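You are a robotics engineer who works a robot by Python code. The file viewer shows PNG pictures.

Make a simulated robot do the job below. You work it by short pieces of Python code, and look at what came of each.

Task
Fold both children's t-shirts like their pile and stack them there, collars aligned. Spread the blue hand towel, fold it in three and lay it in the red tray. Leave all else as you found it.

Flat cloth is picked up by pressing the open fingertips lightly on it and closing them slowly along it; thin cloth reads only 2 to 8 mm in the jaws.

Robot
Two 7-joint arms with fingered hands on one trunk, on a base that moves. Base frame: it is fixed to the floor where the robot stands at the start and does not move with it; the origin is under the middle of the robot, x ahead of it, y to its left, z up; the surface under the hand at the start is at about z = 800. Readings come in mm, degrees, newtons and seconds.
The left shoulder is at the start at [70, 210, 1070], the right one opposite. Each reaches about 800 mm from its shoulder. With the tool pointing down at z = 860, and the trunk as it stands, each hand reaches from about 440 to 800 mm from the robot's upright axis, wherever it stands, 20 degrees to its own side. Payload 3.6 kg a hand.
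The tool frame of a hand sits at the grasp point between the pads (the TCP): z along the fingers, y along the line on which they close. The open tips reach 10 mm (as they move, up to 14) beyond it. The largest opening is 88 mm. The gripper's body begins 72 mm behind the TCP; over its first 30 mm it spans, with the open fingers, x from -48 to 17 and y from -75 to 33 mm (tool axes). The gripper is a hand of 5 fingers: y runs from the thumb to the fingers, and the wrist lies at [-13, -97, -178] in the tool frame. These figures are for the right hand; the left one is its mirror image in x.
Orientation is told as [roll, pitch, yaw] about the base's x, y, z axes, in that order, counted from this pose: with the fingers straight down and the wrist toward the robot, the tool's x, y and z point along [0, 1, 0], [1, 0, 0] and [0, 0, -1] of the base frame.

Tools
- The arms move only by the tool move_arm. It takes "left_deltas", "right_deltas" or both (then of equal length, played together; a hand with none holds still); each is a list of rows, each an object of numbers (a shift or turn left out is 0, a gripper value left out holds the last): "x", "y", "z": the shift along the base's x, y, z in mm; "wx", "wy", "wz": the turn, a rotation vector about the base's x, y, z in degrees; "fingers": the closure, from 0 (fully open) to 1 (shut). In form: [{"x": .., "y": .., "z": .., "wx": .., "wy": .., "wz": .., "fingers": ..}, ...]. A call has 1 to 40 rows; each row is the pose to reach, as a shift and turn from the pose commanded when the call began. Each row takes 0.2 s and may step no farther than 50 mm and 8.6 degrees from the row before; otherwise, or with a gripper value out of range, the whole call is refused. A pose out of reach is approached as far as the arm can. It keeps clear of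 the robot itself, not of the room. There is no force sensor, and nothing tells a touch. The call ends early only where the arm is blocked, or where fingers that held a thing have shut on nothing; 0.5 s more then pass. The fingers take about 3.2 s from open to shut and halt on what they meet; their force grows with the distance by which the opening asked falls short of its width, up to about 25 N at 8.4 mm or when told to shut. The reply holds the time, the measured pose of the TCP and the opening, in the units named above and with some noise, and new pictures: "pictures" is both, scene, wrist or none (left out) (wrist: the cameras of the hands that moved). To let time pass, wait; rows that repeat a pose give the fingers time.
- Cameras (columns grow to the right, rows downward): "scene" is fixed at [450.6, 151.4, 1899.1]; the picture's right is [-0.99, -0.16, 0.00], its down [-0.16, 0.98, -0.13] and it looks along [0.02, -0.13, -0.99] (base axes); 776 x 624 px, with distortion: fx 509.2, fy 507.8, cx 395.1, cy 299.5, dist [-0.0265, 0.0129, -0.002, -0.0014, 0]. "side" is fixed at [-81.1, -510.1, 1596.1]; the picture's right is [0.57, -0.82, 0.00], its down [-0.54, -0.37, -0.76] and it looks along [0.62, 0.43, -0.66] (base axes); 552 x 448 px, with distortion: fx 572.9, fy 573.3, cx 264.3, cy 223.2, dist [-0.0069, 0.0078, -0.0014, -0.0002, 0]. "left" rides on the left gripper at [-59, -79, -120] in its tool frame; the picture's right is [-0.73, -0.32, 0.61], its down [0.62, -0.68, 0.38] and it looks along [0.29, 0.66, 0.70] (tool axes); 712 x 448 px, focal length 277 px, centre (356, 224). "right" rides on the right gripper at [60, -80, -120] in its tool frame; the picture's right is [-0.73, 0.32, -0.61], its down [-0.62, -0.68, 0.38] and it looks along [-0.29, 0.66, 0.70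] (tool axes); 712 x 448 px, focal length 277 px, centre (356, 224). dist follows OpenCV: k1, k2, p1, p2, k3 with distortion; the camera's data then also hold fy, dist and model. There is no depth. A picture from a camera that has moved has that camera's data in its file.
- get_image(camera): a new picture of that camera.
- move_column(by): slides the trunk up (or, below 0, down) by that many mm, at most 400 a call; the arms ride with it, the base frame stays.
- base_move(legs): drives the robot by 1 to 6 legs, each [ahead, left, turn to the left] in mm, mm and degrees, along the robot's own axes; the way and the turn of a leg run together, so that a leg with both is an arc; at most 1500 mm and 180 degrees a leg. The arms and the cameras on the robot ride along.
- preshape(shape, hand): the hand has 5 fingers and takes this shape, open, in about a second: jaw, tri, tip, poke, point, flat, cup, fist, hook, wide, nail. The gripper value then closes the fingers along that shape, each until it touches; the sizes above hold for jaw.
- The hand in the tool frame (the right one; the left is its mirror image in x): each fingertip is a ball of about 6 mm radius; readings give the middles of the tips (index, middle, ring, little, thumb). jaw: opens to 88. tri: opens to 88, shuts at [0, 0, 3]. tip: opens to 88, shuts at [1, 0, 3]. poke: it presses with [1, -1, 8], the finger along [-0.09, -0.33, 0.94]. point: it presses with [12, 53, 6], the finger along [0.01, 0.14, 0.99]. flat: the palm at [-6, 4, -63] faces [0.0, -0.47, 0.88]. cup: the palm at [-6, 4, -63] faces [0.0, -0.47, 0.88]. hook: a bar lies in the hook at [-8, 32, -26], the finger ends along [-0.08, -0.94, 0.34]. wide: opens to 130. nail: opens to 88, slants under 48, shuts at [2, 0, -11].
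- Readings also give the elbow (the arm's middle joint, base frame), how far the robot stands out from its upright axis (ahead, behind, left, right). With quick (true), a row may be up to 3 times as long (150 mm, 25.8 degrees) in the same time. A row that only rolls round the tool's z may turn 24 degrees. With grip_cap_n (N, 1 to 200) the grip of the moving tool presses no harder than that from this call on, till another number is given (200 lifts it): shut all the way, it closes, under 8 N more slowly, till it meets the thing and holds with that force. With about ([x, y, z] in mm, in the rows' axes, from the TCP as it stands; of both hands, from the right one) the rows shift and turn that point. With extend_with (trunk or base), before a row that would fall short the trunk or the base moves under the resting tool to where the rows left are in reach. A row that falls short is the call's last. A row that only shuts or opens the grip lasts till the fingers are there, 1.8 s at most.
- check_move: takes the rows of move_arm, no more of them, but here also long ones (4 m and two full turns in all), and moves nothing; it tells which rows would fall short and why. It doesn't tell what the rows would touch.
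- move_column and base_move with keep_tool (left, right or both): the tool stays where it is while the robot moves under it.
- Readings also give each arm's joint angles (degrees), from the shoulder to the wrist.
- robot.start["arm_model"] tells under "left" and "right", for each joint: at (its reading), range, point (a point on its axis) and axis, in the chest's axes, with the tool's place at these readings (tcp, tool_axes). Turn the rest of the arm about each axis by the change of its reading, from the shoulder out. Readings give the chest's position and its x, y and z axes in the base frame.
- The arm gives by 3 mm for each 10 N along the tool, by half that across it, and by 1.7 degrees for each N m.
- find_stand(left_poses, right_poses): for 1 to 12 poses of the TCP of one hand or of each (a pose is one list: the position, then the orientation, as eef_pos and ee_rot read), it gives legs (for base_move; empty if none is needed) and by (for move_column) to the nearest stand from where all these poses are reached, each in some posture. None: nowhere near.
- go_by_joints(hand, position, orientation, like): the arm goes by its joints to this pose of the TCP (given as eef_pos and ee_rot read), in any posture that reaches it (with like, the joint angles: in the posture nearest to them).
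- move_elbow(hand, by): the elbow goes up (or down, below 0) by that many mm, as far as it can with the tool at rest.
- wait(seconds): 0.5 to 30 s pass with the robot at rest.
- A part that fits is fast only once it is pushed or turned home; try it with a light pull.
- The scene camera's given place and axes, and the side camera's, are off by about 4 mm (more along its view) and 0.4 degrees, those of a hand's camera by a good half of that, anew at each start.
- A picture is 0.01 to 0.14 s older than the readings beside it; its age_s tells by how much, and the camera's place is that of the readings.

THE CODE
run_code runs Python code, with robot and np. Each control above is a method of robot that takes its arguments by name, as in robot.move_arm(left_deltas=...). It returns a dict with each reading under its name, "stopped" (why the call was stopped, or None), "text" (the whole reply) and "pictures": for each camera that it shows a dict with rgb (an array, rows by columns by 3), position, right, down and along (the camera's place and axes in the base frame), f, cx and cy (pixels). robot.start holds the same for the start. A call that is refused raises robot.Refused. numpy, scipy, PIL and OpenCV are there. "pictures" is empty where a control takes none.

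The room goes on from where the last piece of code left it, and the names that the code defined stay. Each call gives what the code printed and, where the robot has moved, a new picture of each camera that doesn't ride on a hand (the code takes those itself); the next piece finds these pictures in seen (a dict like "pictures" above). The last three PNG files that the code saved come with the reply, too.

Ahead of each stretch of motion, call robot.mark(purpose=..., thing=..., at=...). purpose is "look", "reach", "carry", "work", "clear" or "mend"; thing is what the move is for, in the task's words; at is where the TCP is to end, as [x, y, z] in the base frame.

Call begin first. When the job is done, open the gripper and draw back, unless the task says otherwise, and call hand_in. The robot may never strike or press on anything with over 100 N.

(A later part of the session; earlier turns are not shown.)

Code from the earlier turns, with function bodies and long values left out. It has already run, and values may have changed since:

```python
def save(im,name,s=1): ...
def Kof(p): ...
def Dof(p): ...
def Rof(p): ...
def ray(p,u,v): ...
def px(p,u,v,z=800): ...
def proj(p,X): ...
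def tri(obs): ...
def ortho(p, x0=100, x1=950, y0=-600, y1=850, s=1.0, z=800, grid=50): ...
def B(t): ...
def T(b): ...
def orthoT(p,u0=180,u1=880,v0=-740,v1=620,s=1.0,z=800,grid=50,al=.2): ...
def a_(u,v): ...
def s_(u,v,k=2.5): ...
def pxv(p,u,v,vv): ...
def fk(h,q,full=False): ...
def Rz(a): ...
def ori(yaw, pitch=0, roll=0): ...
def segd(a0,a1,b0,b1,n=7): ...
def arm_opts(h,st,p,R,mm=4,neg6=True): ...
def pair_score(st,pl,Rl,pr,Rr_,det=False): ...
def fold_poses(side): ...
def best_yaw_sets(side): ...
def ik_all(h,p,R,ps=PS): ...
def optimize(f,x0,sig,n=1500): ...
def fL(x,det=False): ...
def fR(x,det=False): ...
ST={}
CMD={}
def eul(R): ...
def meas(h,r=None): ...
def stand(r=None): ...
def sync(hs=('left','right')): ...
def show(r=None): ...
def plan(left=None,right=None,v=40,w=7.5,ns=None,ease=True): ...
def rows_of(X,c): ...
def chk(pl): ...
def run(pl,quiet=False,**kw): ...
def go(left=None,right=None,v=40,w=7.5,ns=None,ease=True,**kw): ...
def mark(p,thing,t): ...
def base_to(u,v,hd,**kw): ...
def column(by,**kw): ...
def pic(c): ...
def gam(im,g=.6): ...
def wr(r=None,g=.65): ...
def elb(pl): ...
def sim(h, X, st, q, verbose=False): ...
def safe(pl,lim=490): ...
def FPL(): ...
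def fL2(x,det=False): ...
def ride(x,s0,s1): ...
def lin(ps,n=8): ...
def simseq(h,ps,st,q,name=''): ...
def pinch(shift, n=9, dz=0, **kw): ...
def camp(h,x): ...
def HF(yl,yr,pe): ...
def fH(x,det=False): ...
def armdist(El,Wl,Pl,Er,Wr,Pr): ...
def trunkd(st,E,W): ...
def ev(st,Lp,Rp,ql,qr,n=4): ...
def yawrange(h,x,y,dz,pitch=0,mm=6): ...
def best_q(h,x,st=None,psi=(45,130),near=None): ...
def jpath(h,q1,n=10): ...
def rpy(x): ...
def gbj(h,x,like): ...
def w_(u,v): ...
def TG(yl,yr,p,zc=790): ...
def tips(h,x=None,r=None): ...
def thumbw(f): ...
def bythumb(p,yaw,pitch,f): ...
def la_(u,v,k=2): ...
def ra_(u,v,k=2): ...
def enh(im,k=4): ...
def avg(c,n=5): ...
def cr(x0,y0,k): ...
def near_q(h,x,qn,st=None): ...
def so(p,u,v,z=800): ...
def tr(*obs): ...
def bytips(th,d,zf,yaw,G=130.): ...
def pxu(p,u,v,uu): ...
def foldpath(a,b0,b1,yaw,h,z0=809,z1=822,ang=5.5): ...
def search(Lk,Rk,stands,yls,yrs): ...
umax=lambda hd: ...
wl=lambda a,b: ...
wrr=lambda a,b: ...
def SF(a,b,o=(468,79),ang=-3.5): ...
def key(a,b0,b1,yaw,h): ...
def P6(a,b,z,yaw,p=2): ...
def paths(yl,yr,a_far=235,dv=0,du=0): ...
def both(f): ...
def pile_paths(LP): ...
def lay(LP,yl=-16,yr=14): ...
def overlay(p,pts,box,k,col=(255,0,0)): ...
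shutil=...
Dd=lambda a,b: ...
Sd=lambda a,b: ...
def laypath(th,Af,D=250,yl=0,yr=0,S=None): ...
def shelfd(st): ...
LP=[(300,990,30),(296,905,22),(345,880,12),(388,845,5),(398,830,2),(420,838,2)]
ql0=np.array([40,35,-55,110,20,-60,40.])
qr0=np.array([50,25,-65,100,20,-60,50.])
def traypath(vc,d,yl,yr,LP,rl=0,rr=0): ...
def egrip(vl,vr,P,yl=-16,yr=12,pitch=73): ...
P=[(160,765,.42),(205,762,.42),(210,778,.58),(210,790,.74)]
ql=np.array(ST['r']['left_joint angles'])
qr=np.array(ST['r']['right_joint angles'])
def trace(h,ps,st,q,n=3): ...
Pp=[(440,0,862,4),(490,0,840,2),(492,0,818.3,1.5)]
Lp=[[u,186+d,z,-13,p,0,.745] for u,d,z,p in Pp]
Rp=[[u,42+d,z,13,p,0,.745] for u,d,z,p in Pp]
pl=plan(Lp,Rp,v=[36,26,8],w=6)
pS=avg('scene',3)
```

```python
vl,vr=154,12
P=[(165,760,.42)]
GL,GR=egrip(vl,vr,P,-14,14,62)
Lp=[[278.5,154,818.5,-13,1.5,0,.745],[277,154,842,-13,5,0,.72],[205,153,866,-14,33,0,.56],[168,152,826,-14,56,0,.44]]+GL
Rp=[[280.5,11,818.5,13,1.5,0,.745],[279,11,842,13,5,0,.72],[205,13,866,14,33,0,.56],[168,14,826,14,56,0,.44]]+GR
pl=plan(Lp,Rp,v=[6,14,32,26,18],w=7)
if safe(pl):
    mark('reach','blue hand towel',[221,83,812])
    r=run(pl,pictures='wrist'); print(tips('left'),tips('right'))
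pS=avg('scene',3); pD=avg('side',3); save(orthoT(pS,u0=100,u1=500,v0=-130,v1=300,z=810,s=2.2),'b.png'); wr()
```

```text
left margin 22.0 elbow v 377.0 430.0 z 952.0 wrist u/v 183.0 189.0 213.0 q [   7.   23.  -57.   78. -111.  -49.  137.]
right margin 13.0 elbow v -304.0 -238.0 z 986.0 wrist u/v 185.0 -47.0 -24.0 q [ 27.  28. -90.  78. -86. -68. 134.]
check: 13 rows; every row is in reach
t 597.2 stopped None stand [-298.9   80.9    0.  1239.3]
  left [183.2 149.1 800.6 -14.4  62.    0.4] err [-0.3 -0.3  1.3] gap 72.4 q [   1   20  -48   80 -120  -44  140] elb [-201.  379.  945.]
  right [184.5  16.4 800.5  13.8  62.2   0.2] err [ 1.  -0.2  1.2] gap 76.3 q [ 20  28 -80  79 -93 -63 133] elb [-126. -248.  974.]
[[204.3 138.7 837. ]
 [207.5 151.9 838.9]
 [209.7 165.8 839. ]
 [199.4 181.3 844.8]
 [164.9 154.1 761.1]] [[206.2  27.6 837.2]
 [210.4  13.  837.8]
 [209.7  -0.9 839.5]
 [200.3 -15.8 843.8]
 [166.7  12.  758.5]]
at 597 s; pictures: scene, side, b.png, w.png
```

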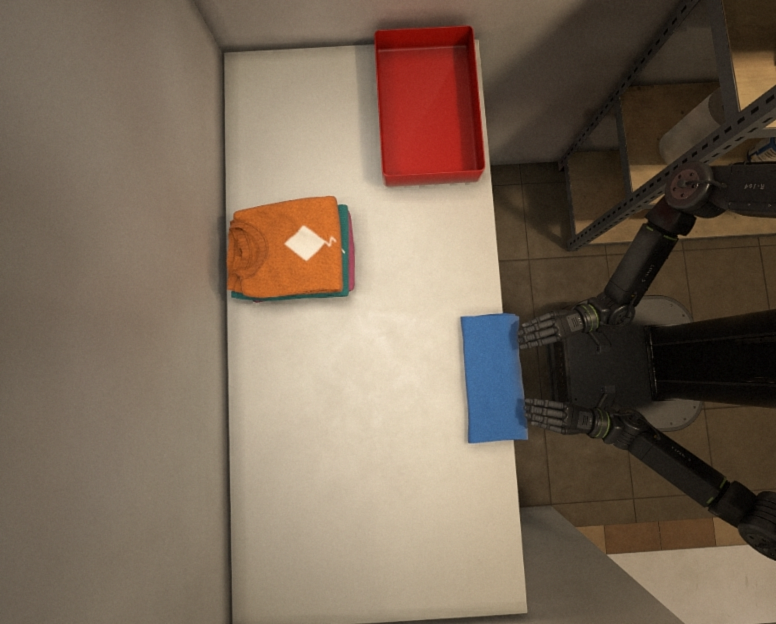

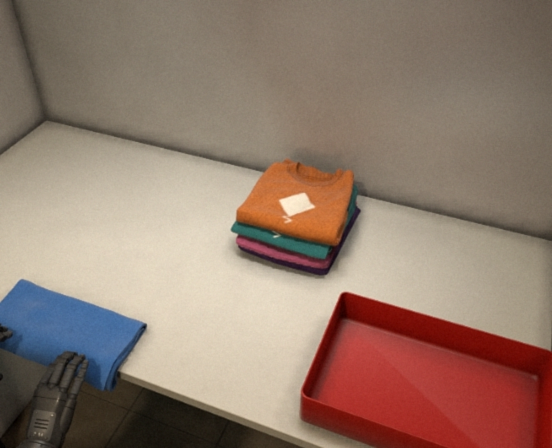

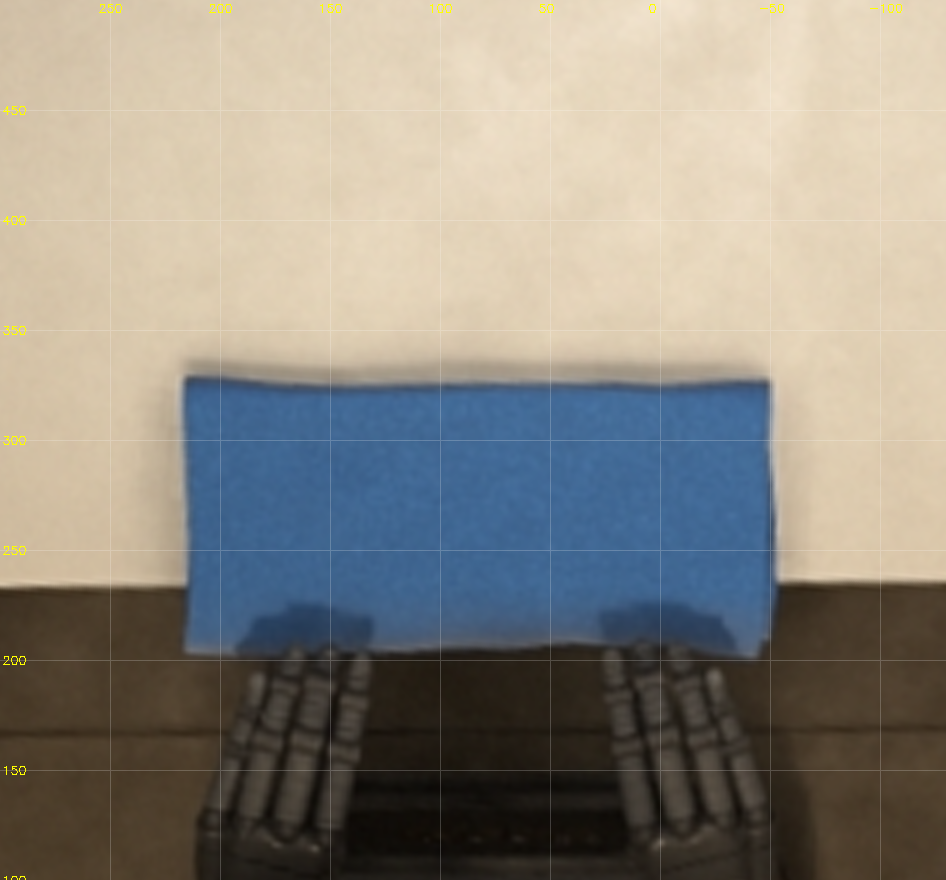

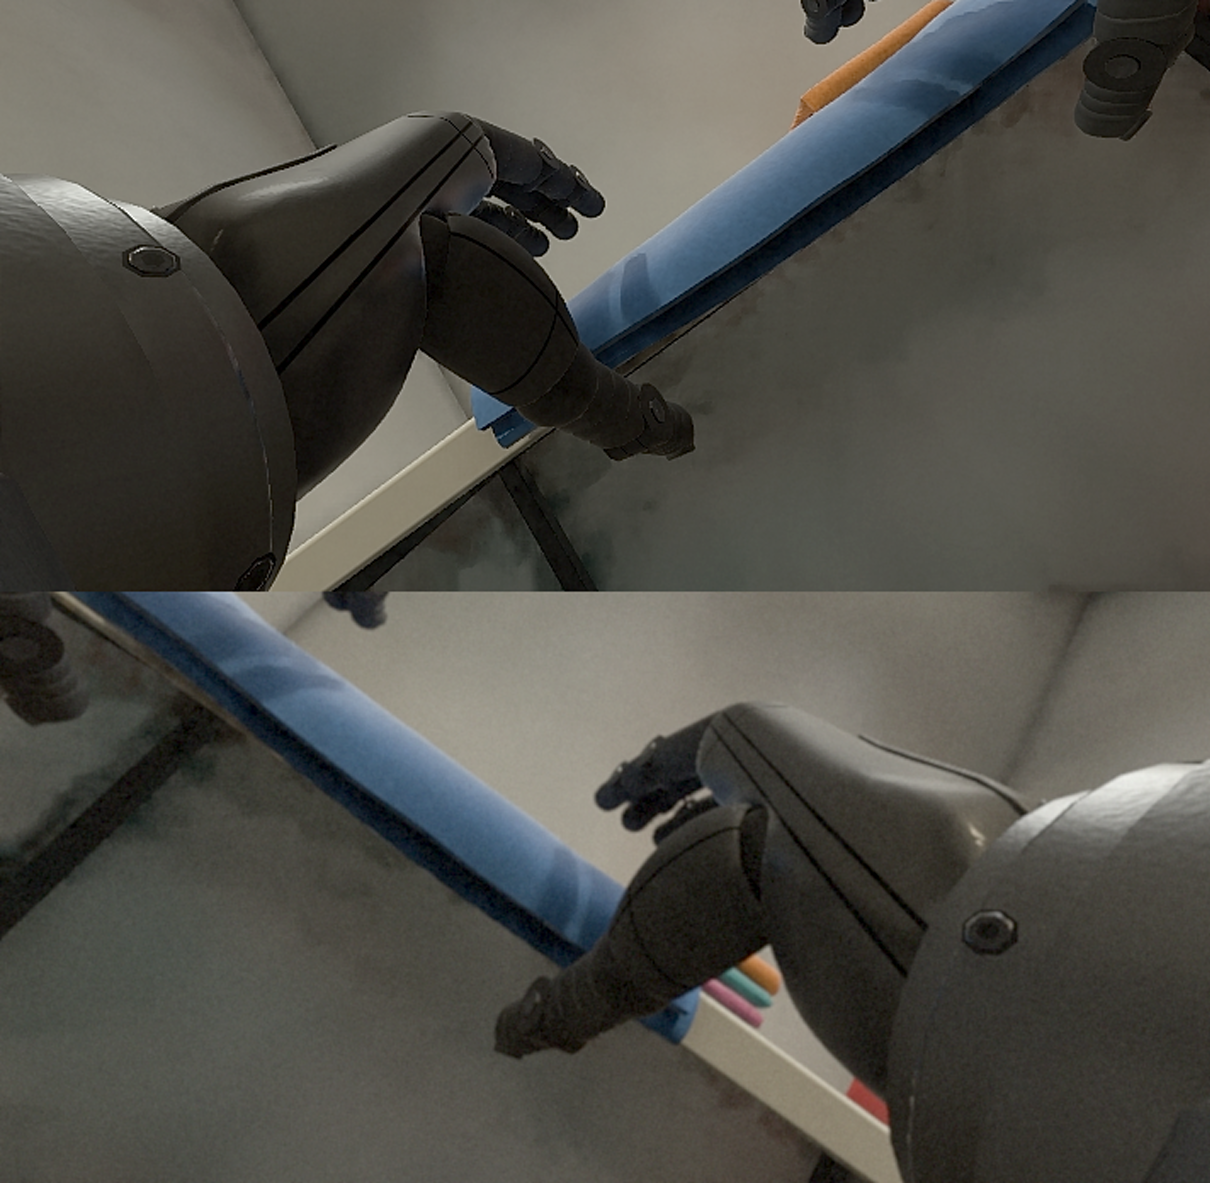

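```python
pL=pic('left');pR=pic('right')
print([T(px(pS,0,0)).shape],[pxu(pL,*wl(*q),207).round() for q in [(800,258),(780,232),(680,322)]],[pxu(pR,*wrr(*q),207).round() for q in [(420,875),(440,860),(530,950)]])
P=[(212,753,.42),(221,760,.44),(219,771,.52),(213,783,.63),(211,793,.74)]
GL,GR=egrip(vl,vr,P,-14,14,62); print(np.array(GL).round(1))
pl=plan(GL,GR,v=[18,10,8,8,8],w=7)
if safe(pl):
    r=run(pl,pictures='wrist'); print(tips('left'),tips('right')); wr(r)
```

```text
[(3,)] [array([207.,  90., 776.]), array([207.,  90., 787.]), array([207., 138., 782.])] [array([207.,  66., 772.]), array([207.,  64., 780.]), array([207.,  19., 773.])]
[[230.5 149.4 792.3 -14.   62.    0.    0.4]
 [238.8 149.6 798.2 -14.   62.    0.    0.4]
 [234.  150.2 804.9 -14.   62.    0.    0.5]
 [224.2 151.2 810.9 -14.   62.    0.    0.6]
 [219.1 152.  814.5 -14.   62.    0.    0.7]]
left margin 25.0 elbow v 357.0 376.0 z 946.0 wrist u/v 44.0 211.0 213.0 q [   7.   20.  -48.   77. -117.  -41.  140.]
right margin 18.0 elbow v -245.0 -222.0 z 977.0 wrist u/v 44.0 -47.0 -45.0 q [ 25.  28. -80.  77. -90. -59. 134.]
check: 10 rows; every row is in reach
t 599.8 stopped None stand [-298.8   80.9    0.  1239.3]
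  left [219.5 152.1 815.8 -14.3  62.    0.4] err [0.4 0.1 1.3] gap 32.6 q [   5   20  -47   79 -117  -41  139] elb [-178.  378.  947.]
  right [219.8  13.6 815.3  13.8  62.2   0.1] err [ 0.8 -0.4  0.8] gap 32.6 q [ 23  28 -78  78 -91 -59 134] elb [-109. -247.  980.]
[[230.  143.5 832.6]
 [234.3 157.5 833.2]
 [234.5 172.  832.8]
 [229.7 186.1 840.4]
 [211.7 154.8 794.1]] [[230.3  21.  831.6]
 [234.5   7.5 833.7]
 [234.2  -7.  832.4]
 [229.2 -20.8 839.3]
 [213.1  12.7 797.8]]
at 600 s; pictures: scene, side, w.png
```

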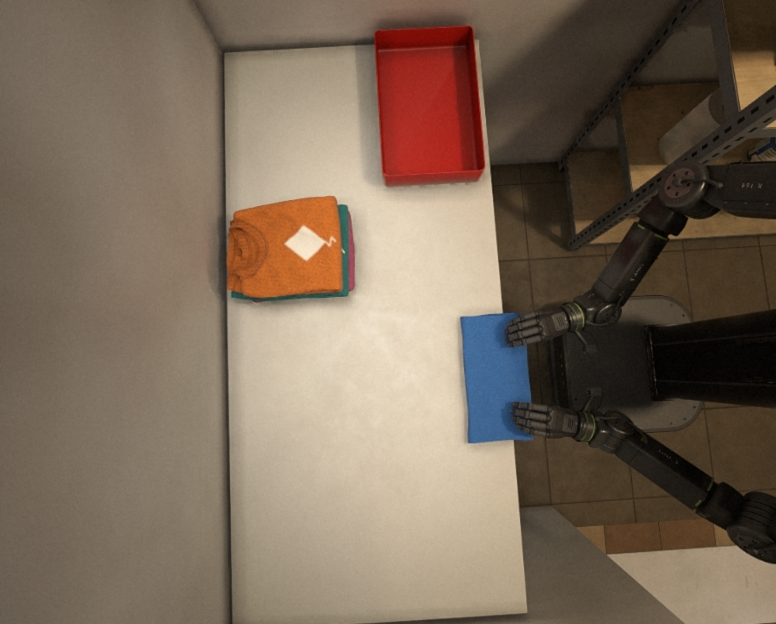

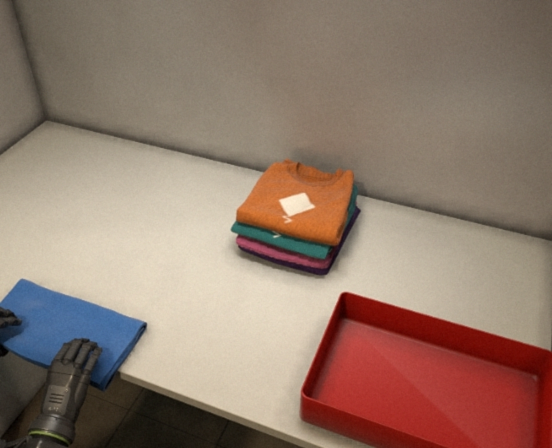

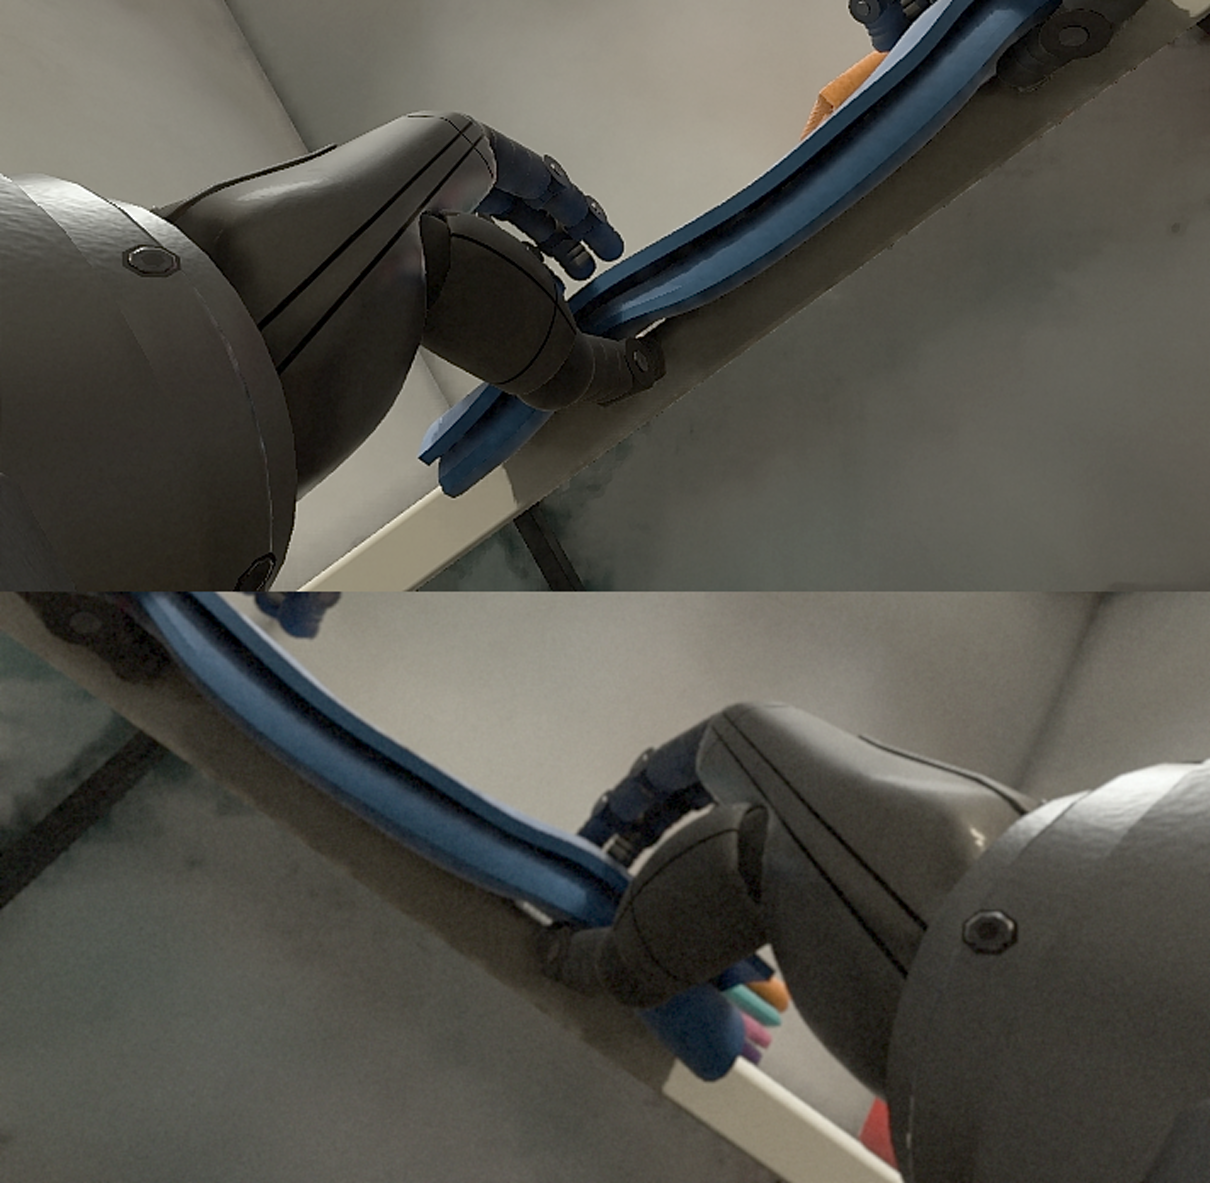

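```python
mark('carry','blue hand towel',[330,-512,1000])
r=go([[219,152,814,-14,62,0,1]],[[219,14,814,14,62,0,1]],ns=[5],ease=False,grip_cap_n=15,pictures='wrist')
if max(r['left_finger_gap'],r['right_finger_gap'])>13: r=go([CMD['left']],[CMD['right']],ns=[2],ease=False,pictures='wrist')
print(r['left_finger_gap'],r['right_finger_gap']); wr(r); shutil.copy('w.png','a.png')
stT=np.array([-85,-75,-26,1239.5]); s0=stand()
xl=ride([325,-443,1000,-24,30,-18,1],stT,s0); xr=ride([325,-581,1000,2,30,0,1],stT,s0); print(xl.round(),xr.round())
Lp=[[223,152,840,-14,58,0,1],[250,152,892,-14,48,0,1],[272,148,945,-14,40,0,1],[268,90,990,-10,34,-6,1],xl]
Rp=[[223,14,840,14,58,0,1],[250,14,892,14,48,0,1],[272,10,945,14,40,0,1],[288,-46,990,19,34,0,1],xr]
pl=plan(Lp,Rp,v=[12,22,28,32,32],w=6); ok=safe(pl)
print([int(shelfd(s0*(1-t)+stT*t)) for t in np.linspace(0,1,6)])
for h in pl:
    s=sim(h,pl[h],s0,ST['r'][h+'_joint angles']); print(h,s[1][-1].round(),ride(np.r_[s[1][-1],0],s0,stT).round(),'trunk',trunkd(s0,s[1],s[3]).round())
```

```text
t 603.4 stopped None stand [-298.8   80.9    0.  1239.3]
  left [219.3 152.  815.2 -14.4  62.    0.4] err [0.3 0.  1.2] gap 9.7 q [   5   20  -47   78 -118  -41  139] elb [-178.  378.  947.]
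  right [220.   13.7 815.3  13.9  62.2   0. ] err [ 1.  -0.3  1.3] gap 10.1 q [ 23  28 -78  78 -91 -59 134] elb [-109. -247.  980.]
9.7 10.1
[ 231.  -70. 1000.    2.   30.  -18.    1.] [ 292. -194. 1000.   28.   30.    0.    1.]
left margin 14.0 elbow v 223.0 429.0 z 942.0 wrist u/v 98.0 -9.0 213.0 q [ 28.  -9. -53.  96. -29. -67.  62.]
right margin 22.0 elbow v -406.0 -248.0 z 985.0 wrist u/v 145.0 -286.0 -46.0 q [  80.   70. -102.  100.   30.   -4.   54.]
check: 16 rows; every row is in reach
[229, 194, 163, 138, 119, 107]
left [-77. 223. 982.] [177. -45. 982. -26.] trunk 41.0
right [-101. -406. 1211.] [-120. -599. 1211.  -26.] trunk 101.0
at 604 s; pictures: scene, side, w.png, a.png
```

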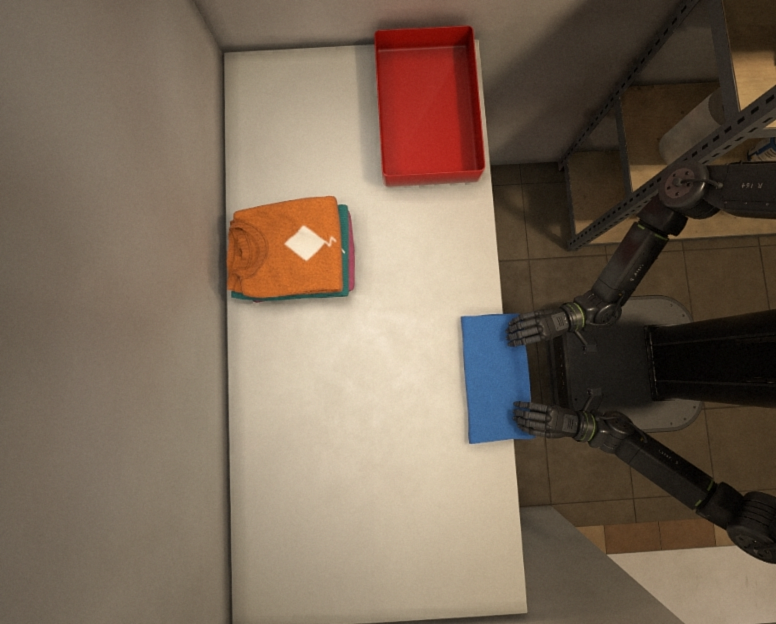

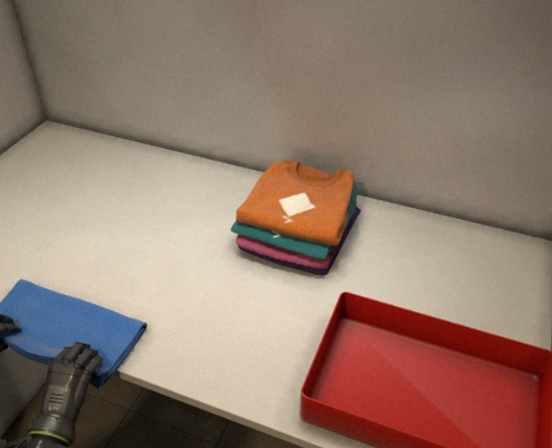

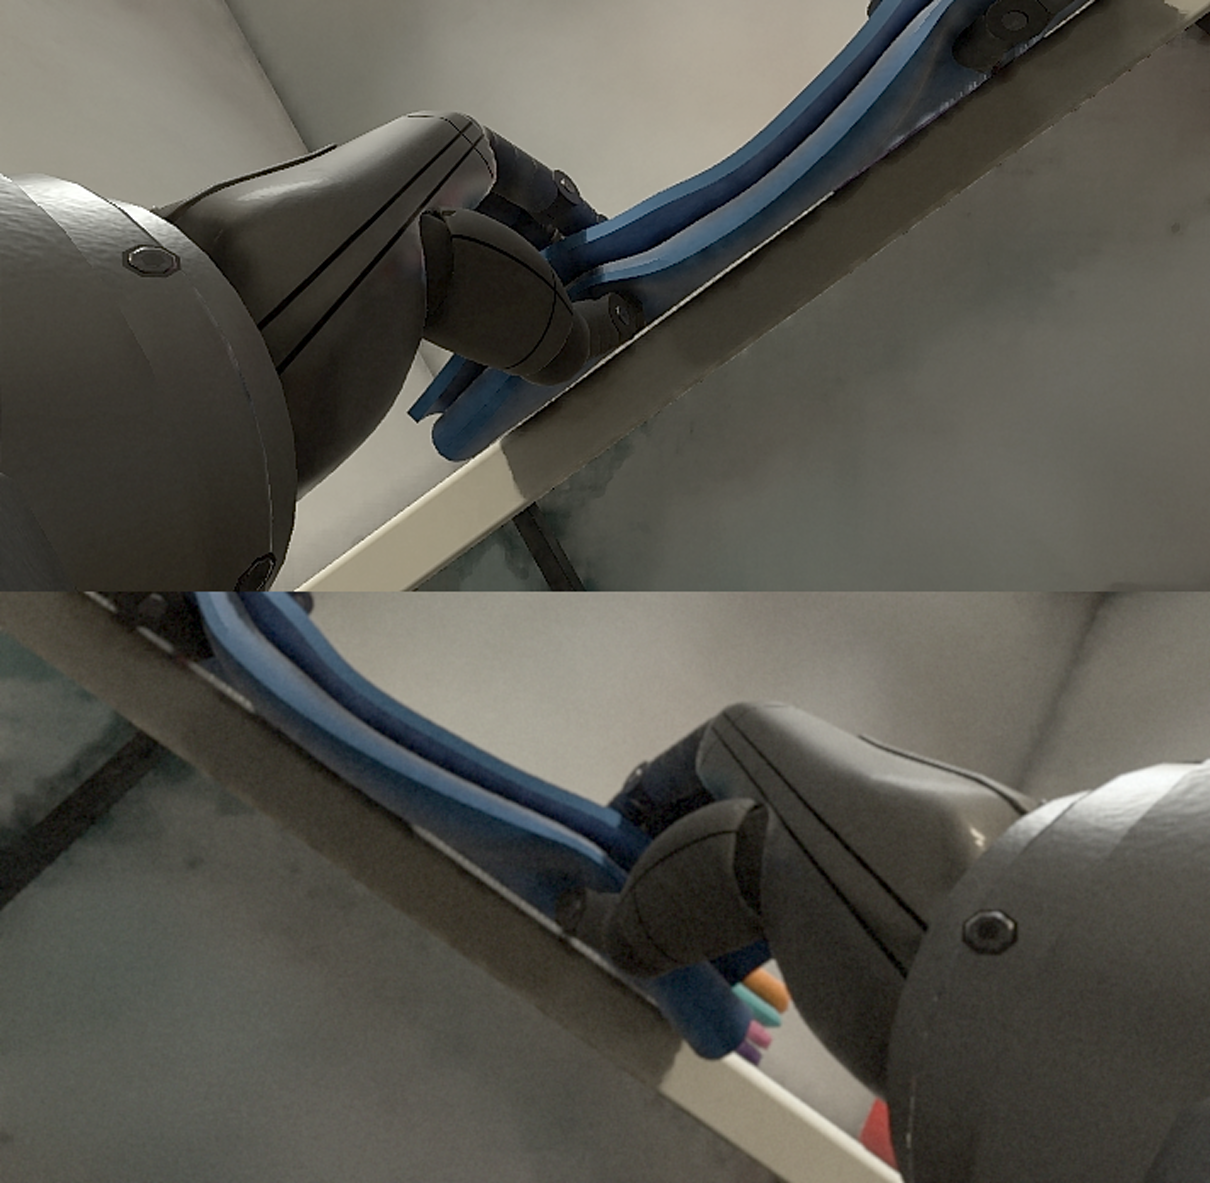

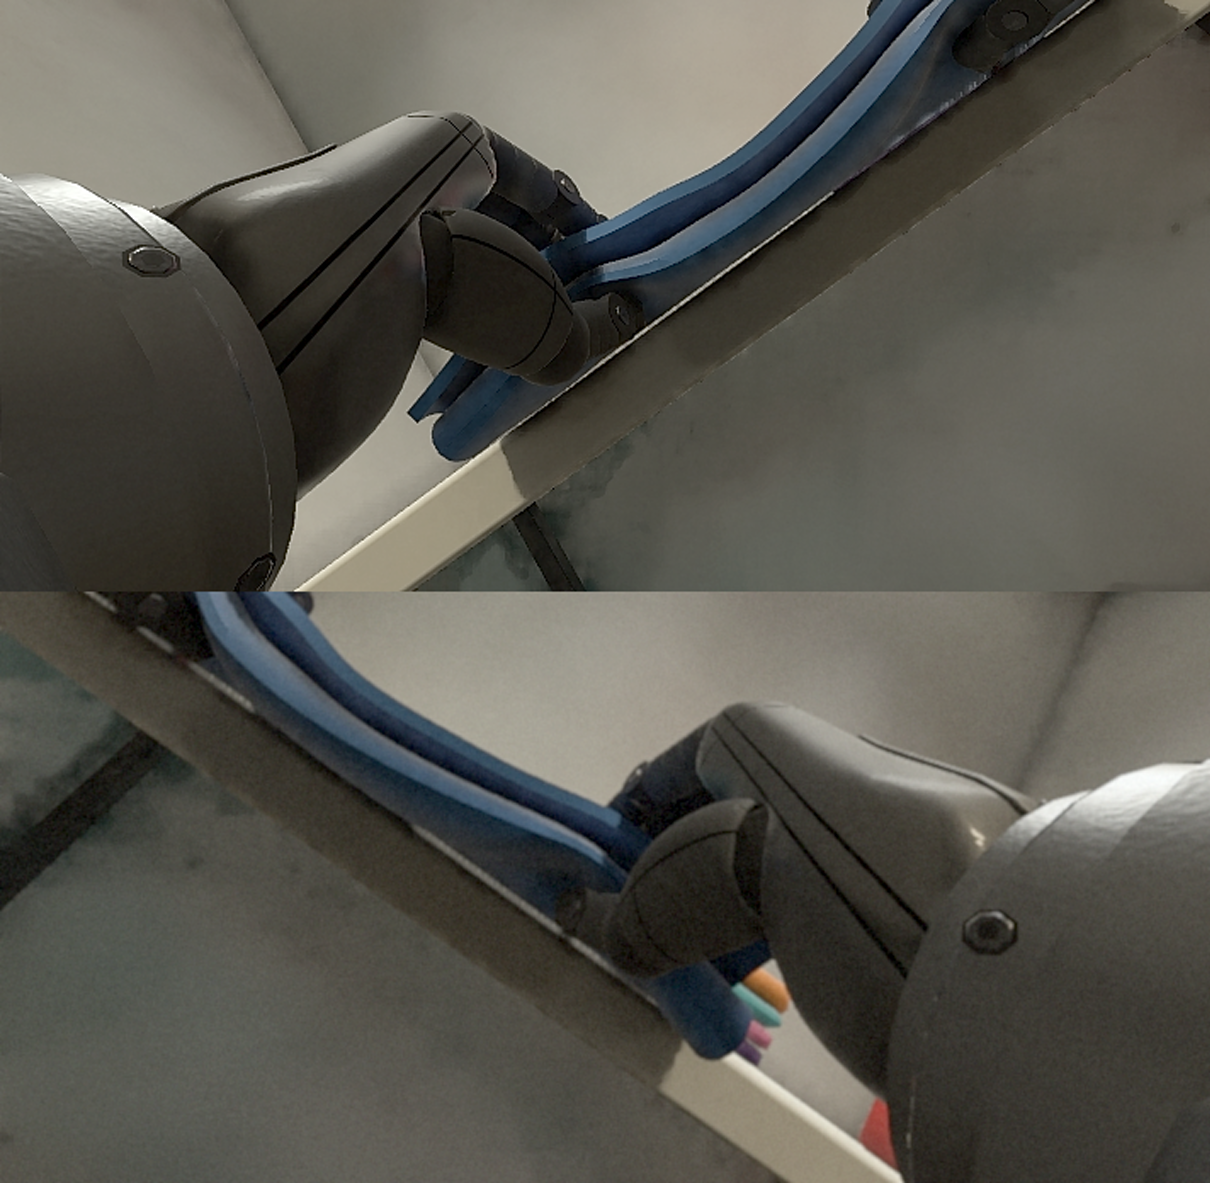

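```python
for pr,yr in ((30,2),(18,2),(12,4),(12,10)):
    xr=ride([325,-581,1000,yr,pr,0,1],stT,s0)
    Rp=[[223,14,840,14,58,0,1],[250,14,892,14,47,0,1],[272,10,945,14,37,0,1],[288,-46,990,19,(37+pr)/2,0,1],xr]
    pl=plan(Lp,Rp,v=[12,22,28,32,32],w=6)
    s=sim('right',pl['right'],s0,ST['r']['right_joint angles']); s2=sim('right',lin([[325,-581,1000,yr,pr,0],[298,-581,905,yr,pr*.7,0],[345,-581,880,yr,6,0],[398,-581,830,yr,2,0],[420,-581,838,yr,2,0]]),stT,s[2])
    print(pr,yr,s[0].min().round(),s[2].round(),ride(np.r_[s[1][-1],0],s0,stT).round(),'| tray',s2[0].min().round(),s2[1][:,1].min().round(),s2[1][:,0].min().round(),'wrist v',s2[3][:,1].min().round(),s2[2].round())
```

```text
30 2 22.0 [  80.   70. -102.  100.   30.   -4.   54.] [-120. -599. 1211.  -26.] | tray 20.0 -599.0 -126.0 wrist v -600.0 [  70.   30. -100.   44.  109.  -27.  -26.]
18 2 22.0 [  99.   65. -120.   98.   76.  -13.   17.] [ -93. -600. 1249.  -26.] | tray 20.0 -600.0 -98.0 wrist v -599.0 [  72.   29. -106.   44.  117.  -25.  -28.]
12 4 22.0 [ 62.  63. -69.  95.  78. -38.  -1.] [ -97. -593. 1174.  -26.] | tray 19.0 -593.0 -110.0 wrist v -603.0 [ 63.  29. -79.  42.  94. -34. -29.]
12 10 22.0 [ 72.  64. -82.  92.  93. -35. -15.] [ -92. -597. 1195.  -26.] | tray 15.0 -597.0 -103.0 wrist v -616.0 [ 66.  27. -86.  36. 111. -36. -45.]
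at 604 s; pictures: none, as the robot has not moved
```

```python
xr=ride([325,-581,1000,3,15,0,1],stT,s0); xl=ride([325,-444,1000,-24,28,-18,1],stT,s0)
Lp=[[223,152,840,-14,58,0,1],[250,152,892,-14,47,0,1],[272,148,945,-14,37,0,1],[268,90,990,-10,31,-6,1],xl]
Rp=[[223,14,840,14,58,0,1],[250,14,892,14,47,0,1],[272,10,945,14,35,0,1],[288,-46,990,19,23,0,1],xr]
pl=plan(Lp,Rp,v=[12,22,28,32,32],w=6)
if safe(pl):
    r=run(pl,pictures='wrist')
    print('elbow at tray stand',ride(np.r_[T(r['right_elbow']),0],stand(),stT).round())
pS=avg('scene',3); pD=avg('side',3); wr()
```

```text
left margin 12.0 elbow v 220.0 428.0 z 942.0 wrist u/v 103.0 -10.0 213.0 q [ 28.  -9. -53.  95. -27. -69.  61.]
right margin 22.0 elbow v -393.0 -248.0 z 985.0 wrist u/v 176.0 -273.0 -45.0 q [ 60.  64. -67.  96.  76. -35.   1.]
check: 16 rows; every row is in reach
t 608.3 stopped None stand [-298.8   80.9    0.  1239.6]
  left [ 231.3  -70.6 1000.7    1.8   27.9  -17.8] err [-0.1  0.4  0.9] gap 4.2 q [ 36  -3 -62  98 -22 -74  70] elb [ -35.  249. 1001.]
  right [ 292.2 -194.2 1000.9   29.    15.1    0.1] err [ 0.6 -0.   1.1] gap 9.2 q [ 73  67 -85  99  77 -29   6] elb [ -86. -400. 1200.]
elbow at tray stand [-104. -601. 1200.  -26.]
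at 609 s; pictures: scene, side, w.png
```

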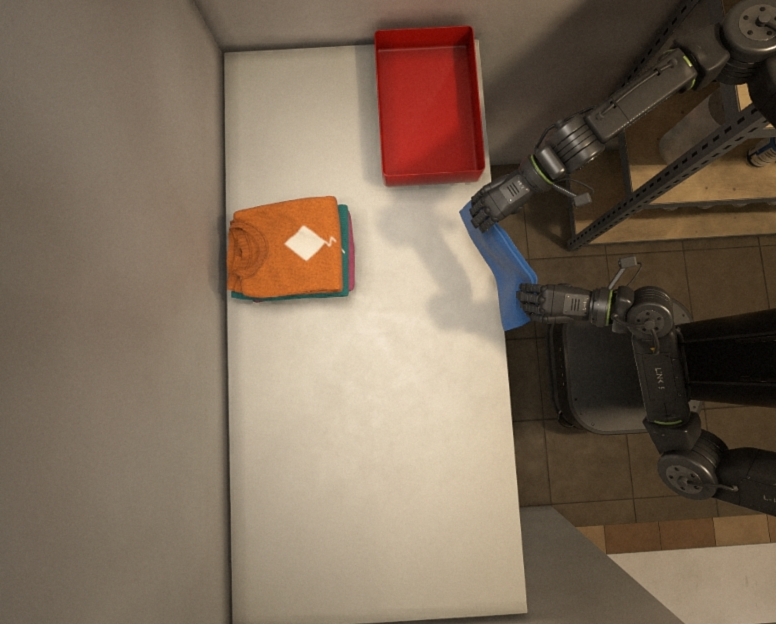

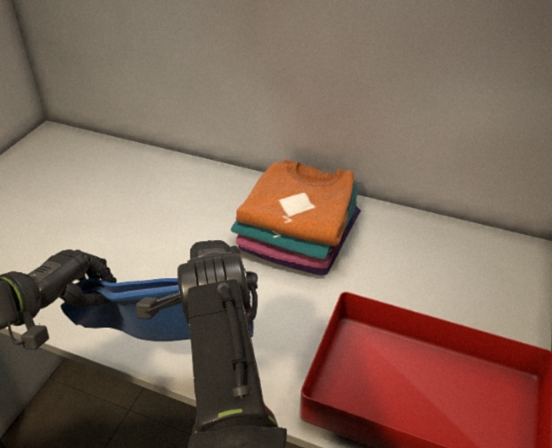

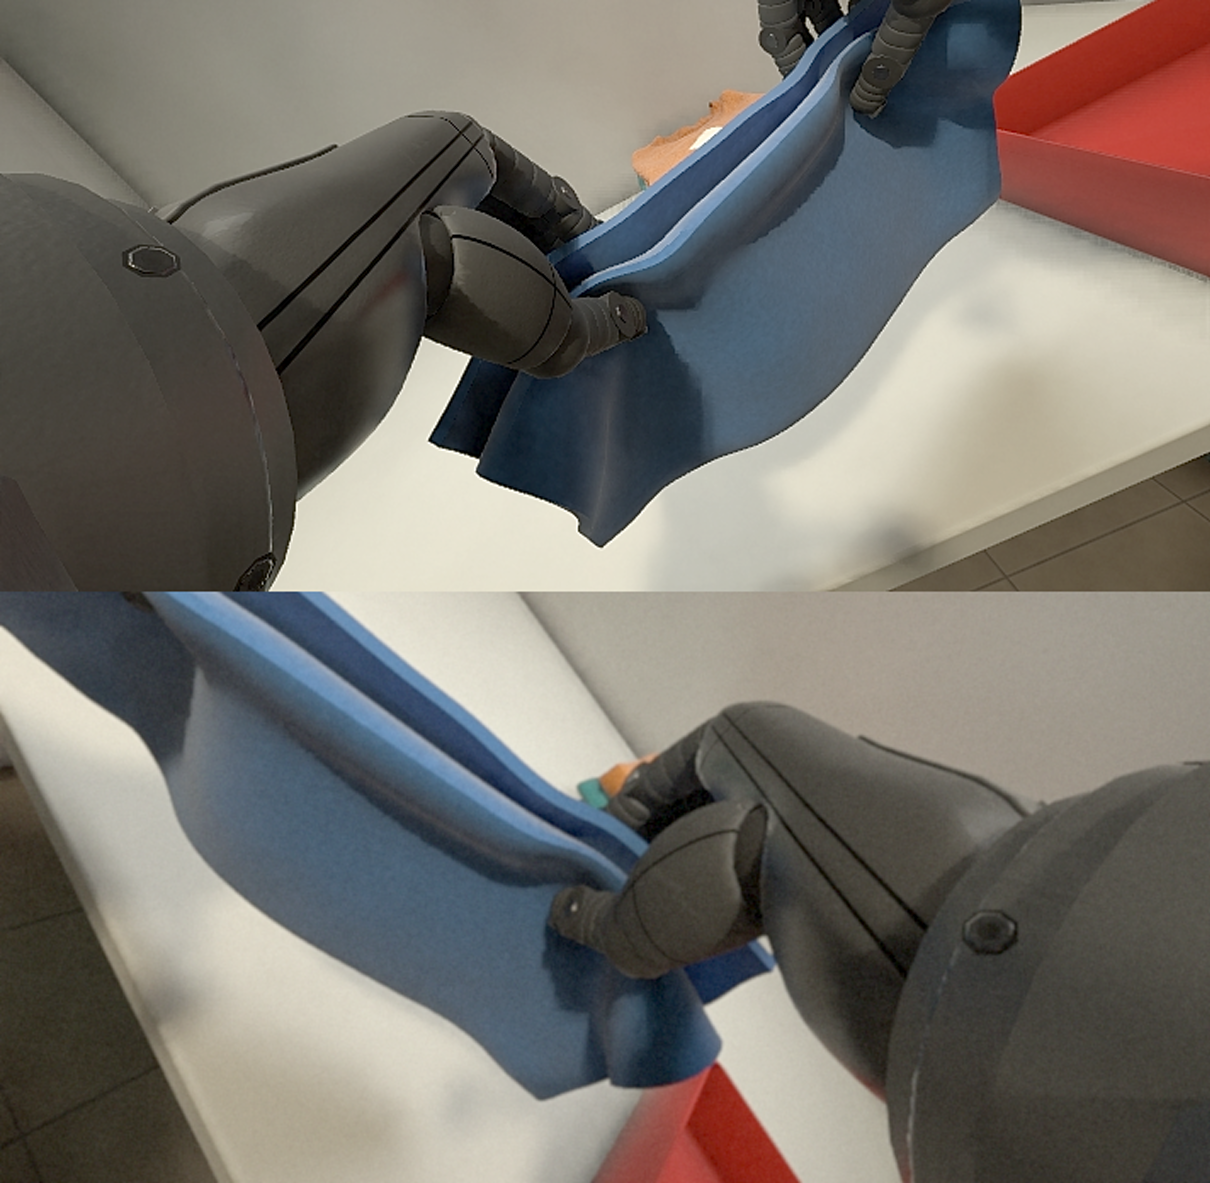

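```python
pL=pic('left');pR=pic('right')
c=tr((pL,*wl(1000,200)),(pR,*wrr(540,1098))); print(c)
if c[0][2]>878:
    r=base_to(-85,-75,-26)
pS=avg('scene',3); pD=avg('side',3); wr(); save(orthoT(pS,u0=200,u1=560,v0=-740,v1=-300,z=867,s=2.2),'b.png')
```

```text
(array([ 305.9, -253.6,  904. ]), [0.8, 0.8])
t 611.1 stopped None stand [ -76.6  -74.9  -26.4 1239.6]
  left [ 329.4 -446.6  999.9  -24.4   27.8  -17.8] err [0. 0. 0.] gap 4.2 q [ 36  -3 -62  97 -22 -74  71] elb [ 230.  -41. 1001.]
  right [ 329.  -584.  1000.     2.7   15.1    0.2] err [0. 0. 0.] gap 9.2 q [ 73  67 -85  99  77 -29   6] elb [-101. -600. 1199.]
at 613 s; pictures: scene, side, w.png, b.png
```

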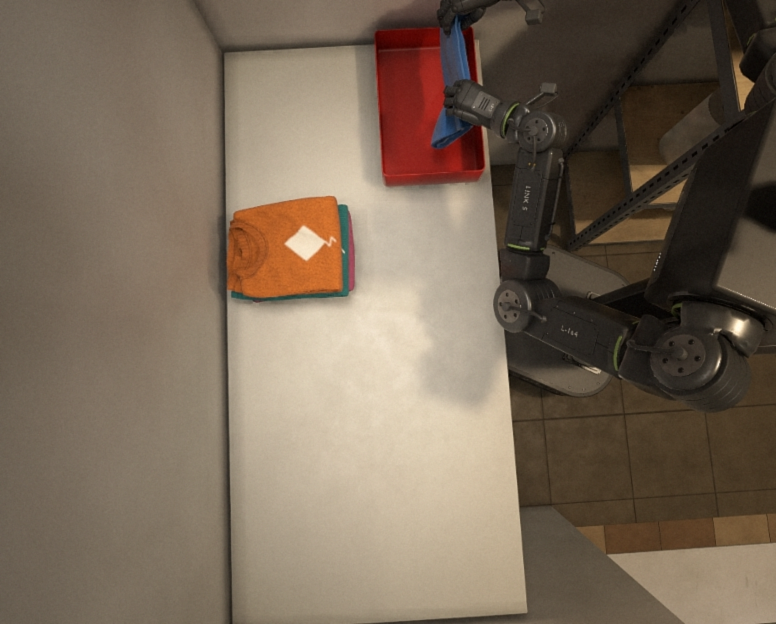

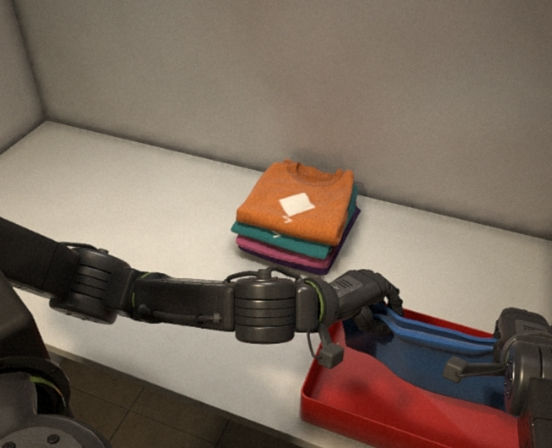

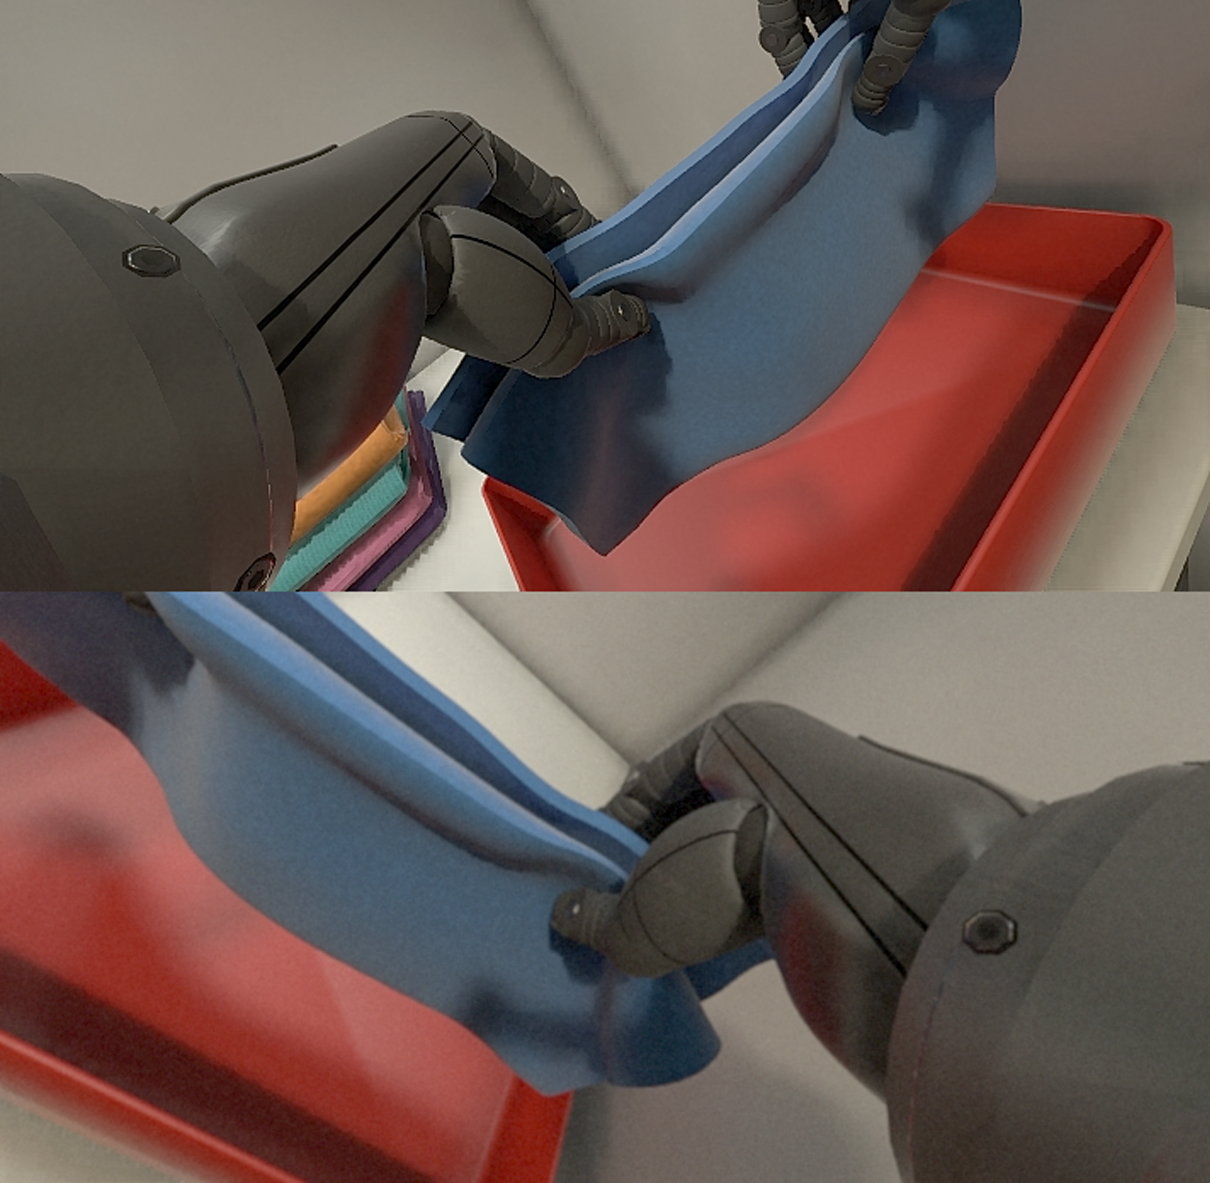

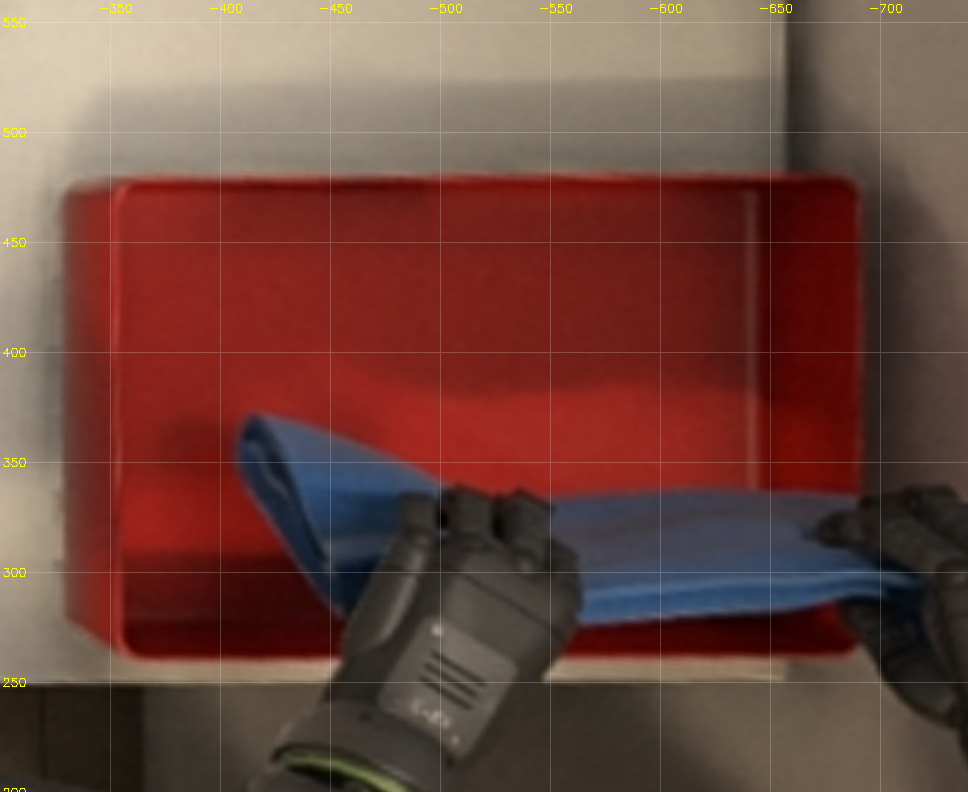

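```python
pL=pic('left');pR=pic('right')
print('R corner',tr((pL,*wl(997,195)),(pR,*wrr(550,1095))),'L corner',tr((pL,*wl(603,553)),so(pS,358,-410,867)))
ql=np.array(ST['r']['left_joint angles']); qr=np.array(ST['r']['right_joint angles']); s0=stand()
def tp(yl,rl,p0=24):
    LPl=[(296,930,p0),(292,903,p0-2),(335,888,p0-8),(385,858,10),(408,834,4),(412,826,3)]
    LPr=[(304,930,13),(300,903,12),(340,888,9),(386,858,5),(408,834,2),(412,826,2)]
    return [[u,-450,z,yl,p,rl,1] for u,z,p in LPl],[[u,-587,z,3,p,0,1] for u,z,p in LPr]
for yl,rl in ((-24,-18),(-16,-18),(-12,-18),(-16,-26),(-10,-26),(-16,-10)):
    Lp,Rp=tp(yl,rl); e=ev(s0,[CMD['left']]+Lp,[CMD['right']]+Rp,ql,qr,n=2); print(yl,rl,round(e[0],1),e[1],e[2].round(),e[3].round()); chk(plan(Lp,Rp,v=20,w=5))
```

```text
R corner (array([ 318.6, -648.4,  902.8]), [0.8, 0.8]) L corner (array([ 359.2, -394.1,  893.8]), [4.0, 4.0])
-24 -18 8.1 {'ml': 8, 'mr': 20, 'wall': 38, 'arm': 142, 'trunk': 37, 'low': 87} [ 40. -11. -46.  51.  -0. -48.  59.] [ 66.  31. -92.  45. 105. -29. -29.]
check: 14 rows; every row is in reach
-16 -18 6.7 {'ml': 6, 'mr': 20, 'wall': 38, 'arm': 135, 'trunk': 23, 'low': 87} [ 40. -13. -48.  49.  -7. -52.  71.] [ 66.  31. -92.  45. 105. -29. -29.]
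check: 14 rows; every row is in reach
-12 -18 4.3 {'ml': 4, 'mr': 20, 'wall': 38, 'arm': 132, 'trunk': 24, 'low': 91} [ 41. -14. -48.  48. -10. -54.  76.] [ 66.  31. -92.  45. 105. -29. -29.]
check: 14 rows; every row is in reach
-16 -26 8.1 {'ml': 8, 'mr': 20, 'wall': 38, 'arm': 147, 'trunk': 16, 'low': 78} [ 36. -11. -42.  54.  -6. -46.  68.] [ 66.  31. -92.  45. 105. -29. -29.]
check: 14 rows; every row is in reach
-10 -26 8.1 {'ml': 8, 'mr': 20, 'wall': 38, 'arm': 143, 'trunk': 18, 'low': 82} [ 38. -11. -48.  53.  -9. -49.  81.] [ 66.  31. -92.  45. 105. -29. -29.]
check: 14 rows; every row is in reach
-16 -10 1.7 {'ml': 1, 'mr': 20, 'wall': 38, 'arm': 116, 'trunk': 29, 'low': 98} [ 42. -19. -43.  42. -15. -56.  67.] [ 66.  31. -92.  45. 105. -29. -29.]
check: 14 rows; every row is in reach
at 613 s; pictures: scene, side
```

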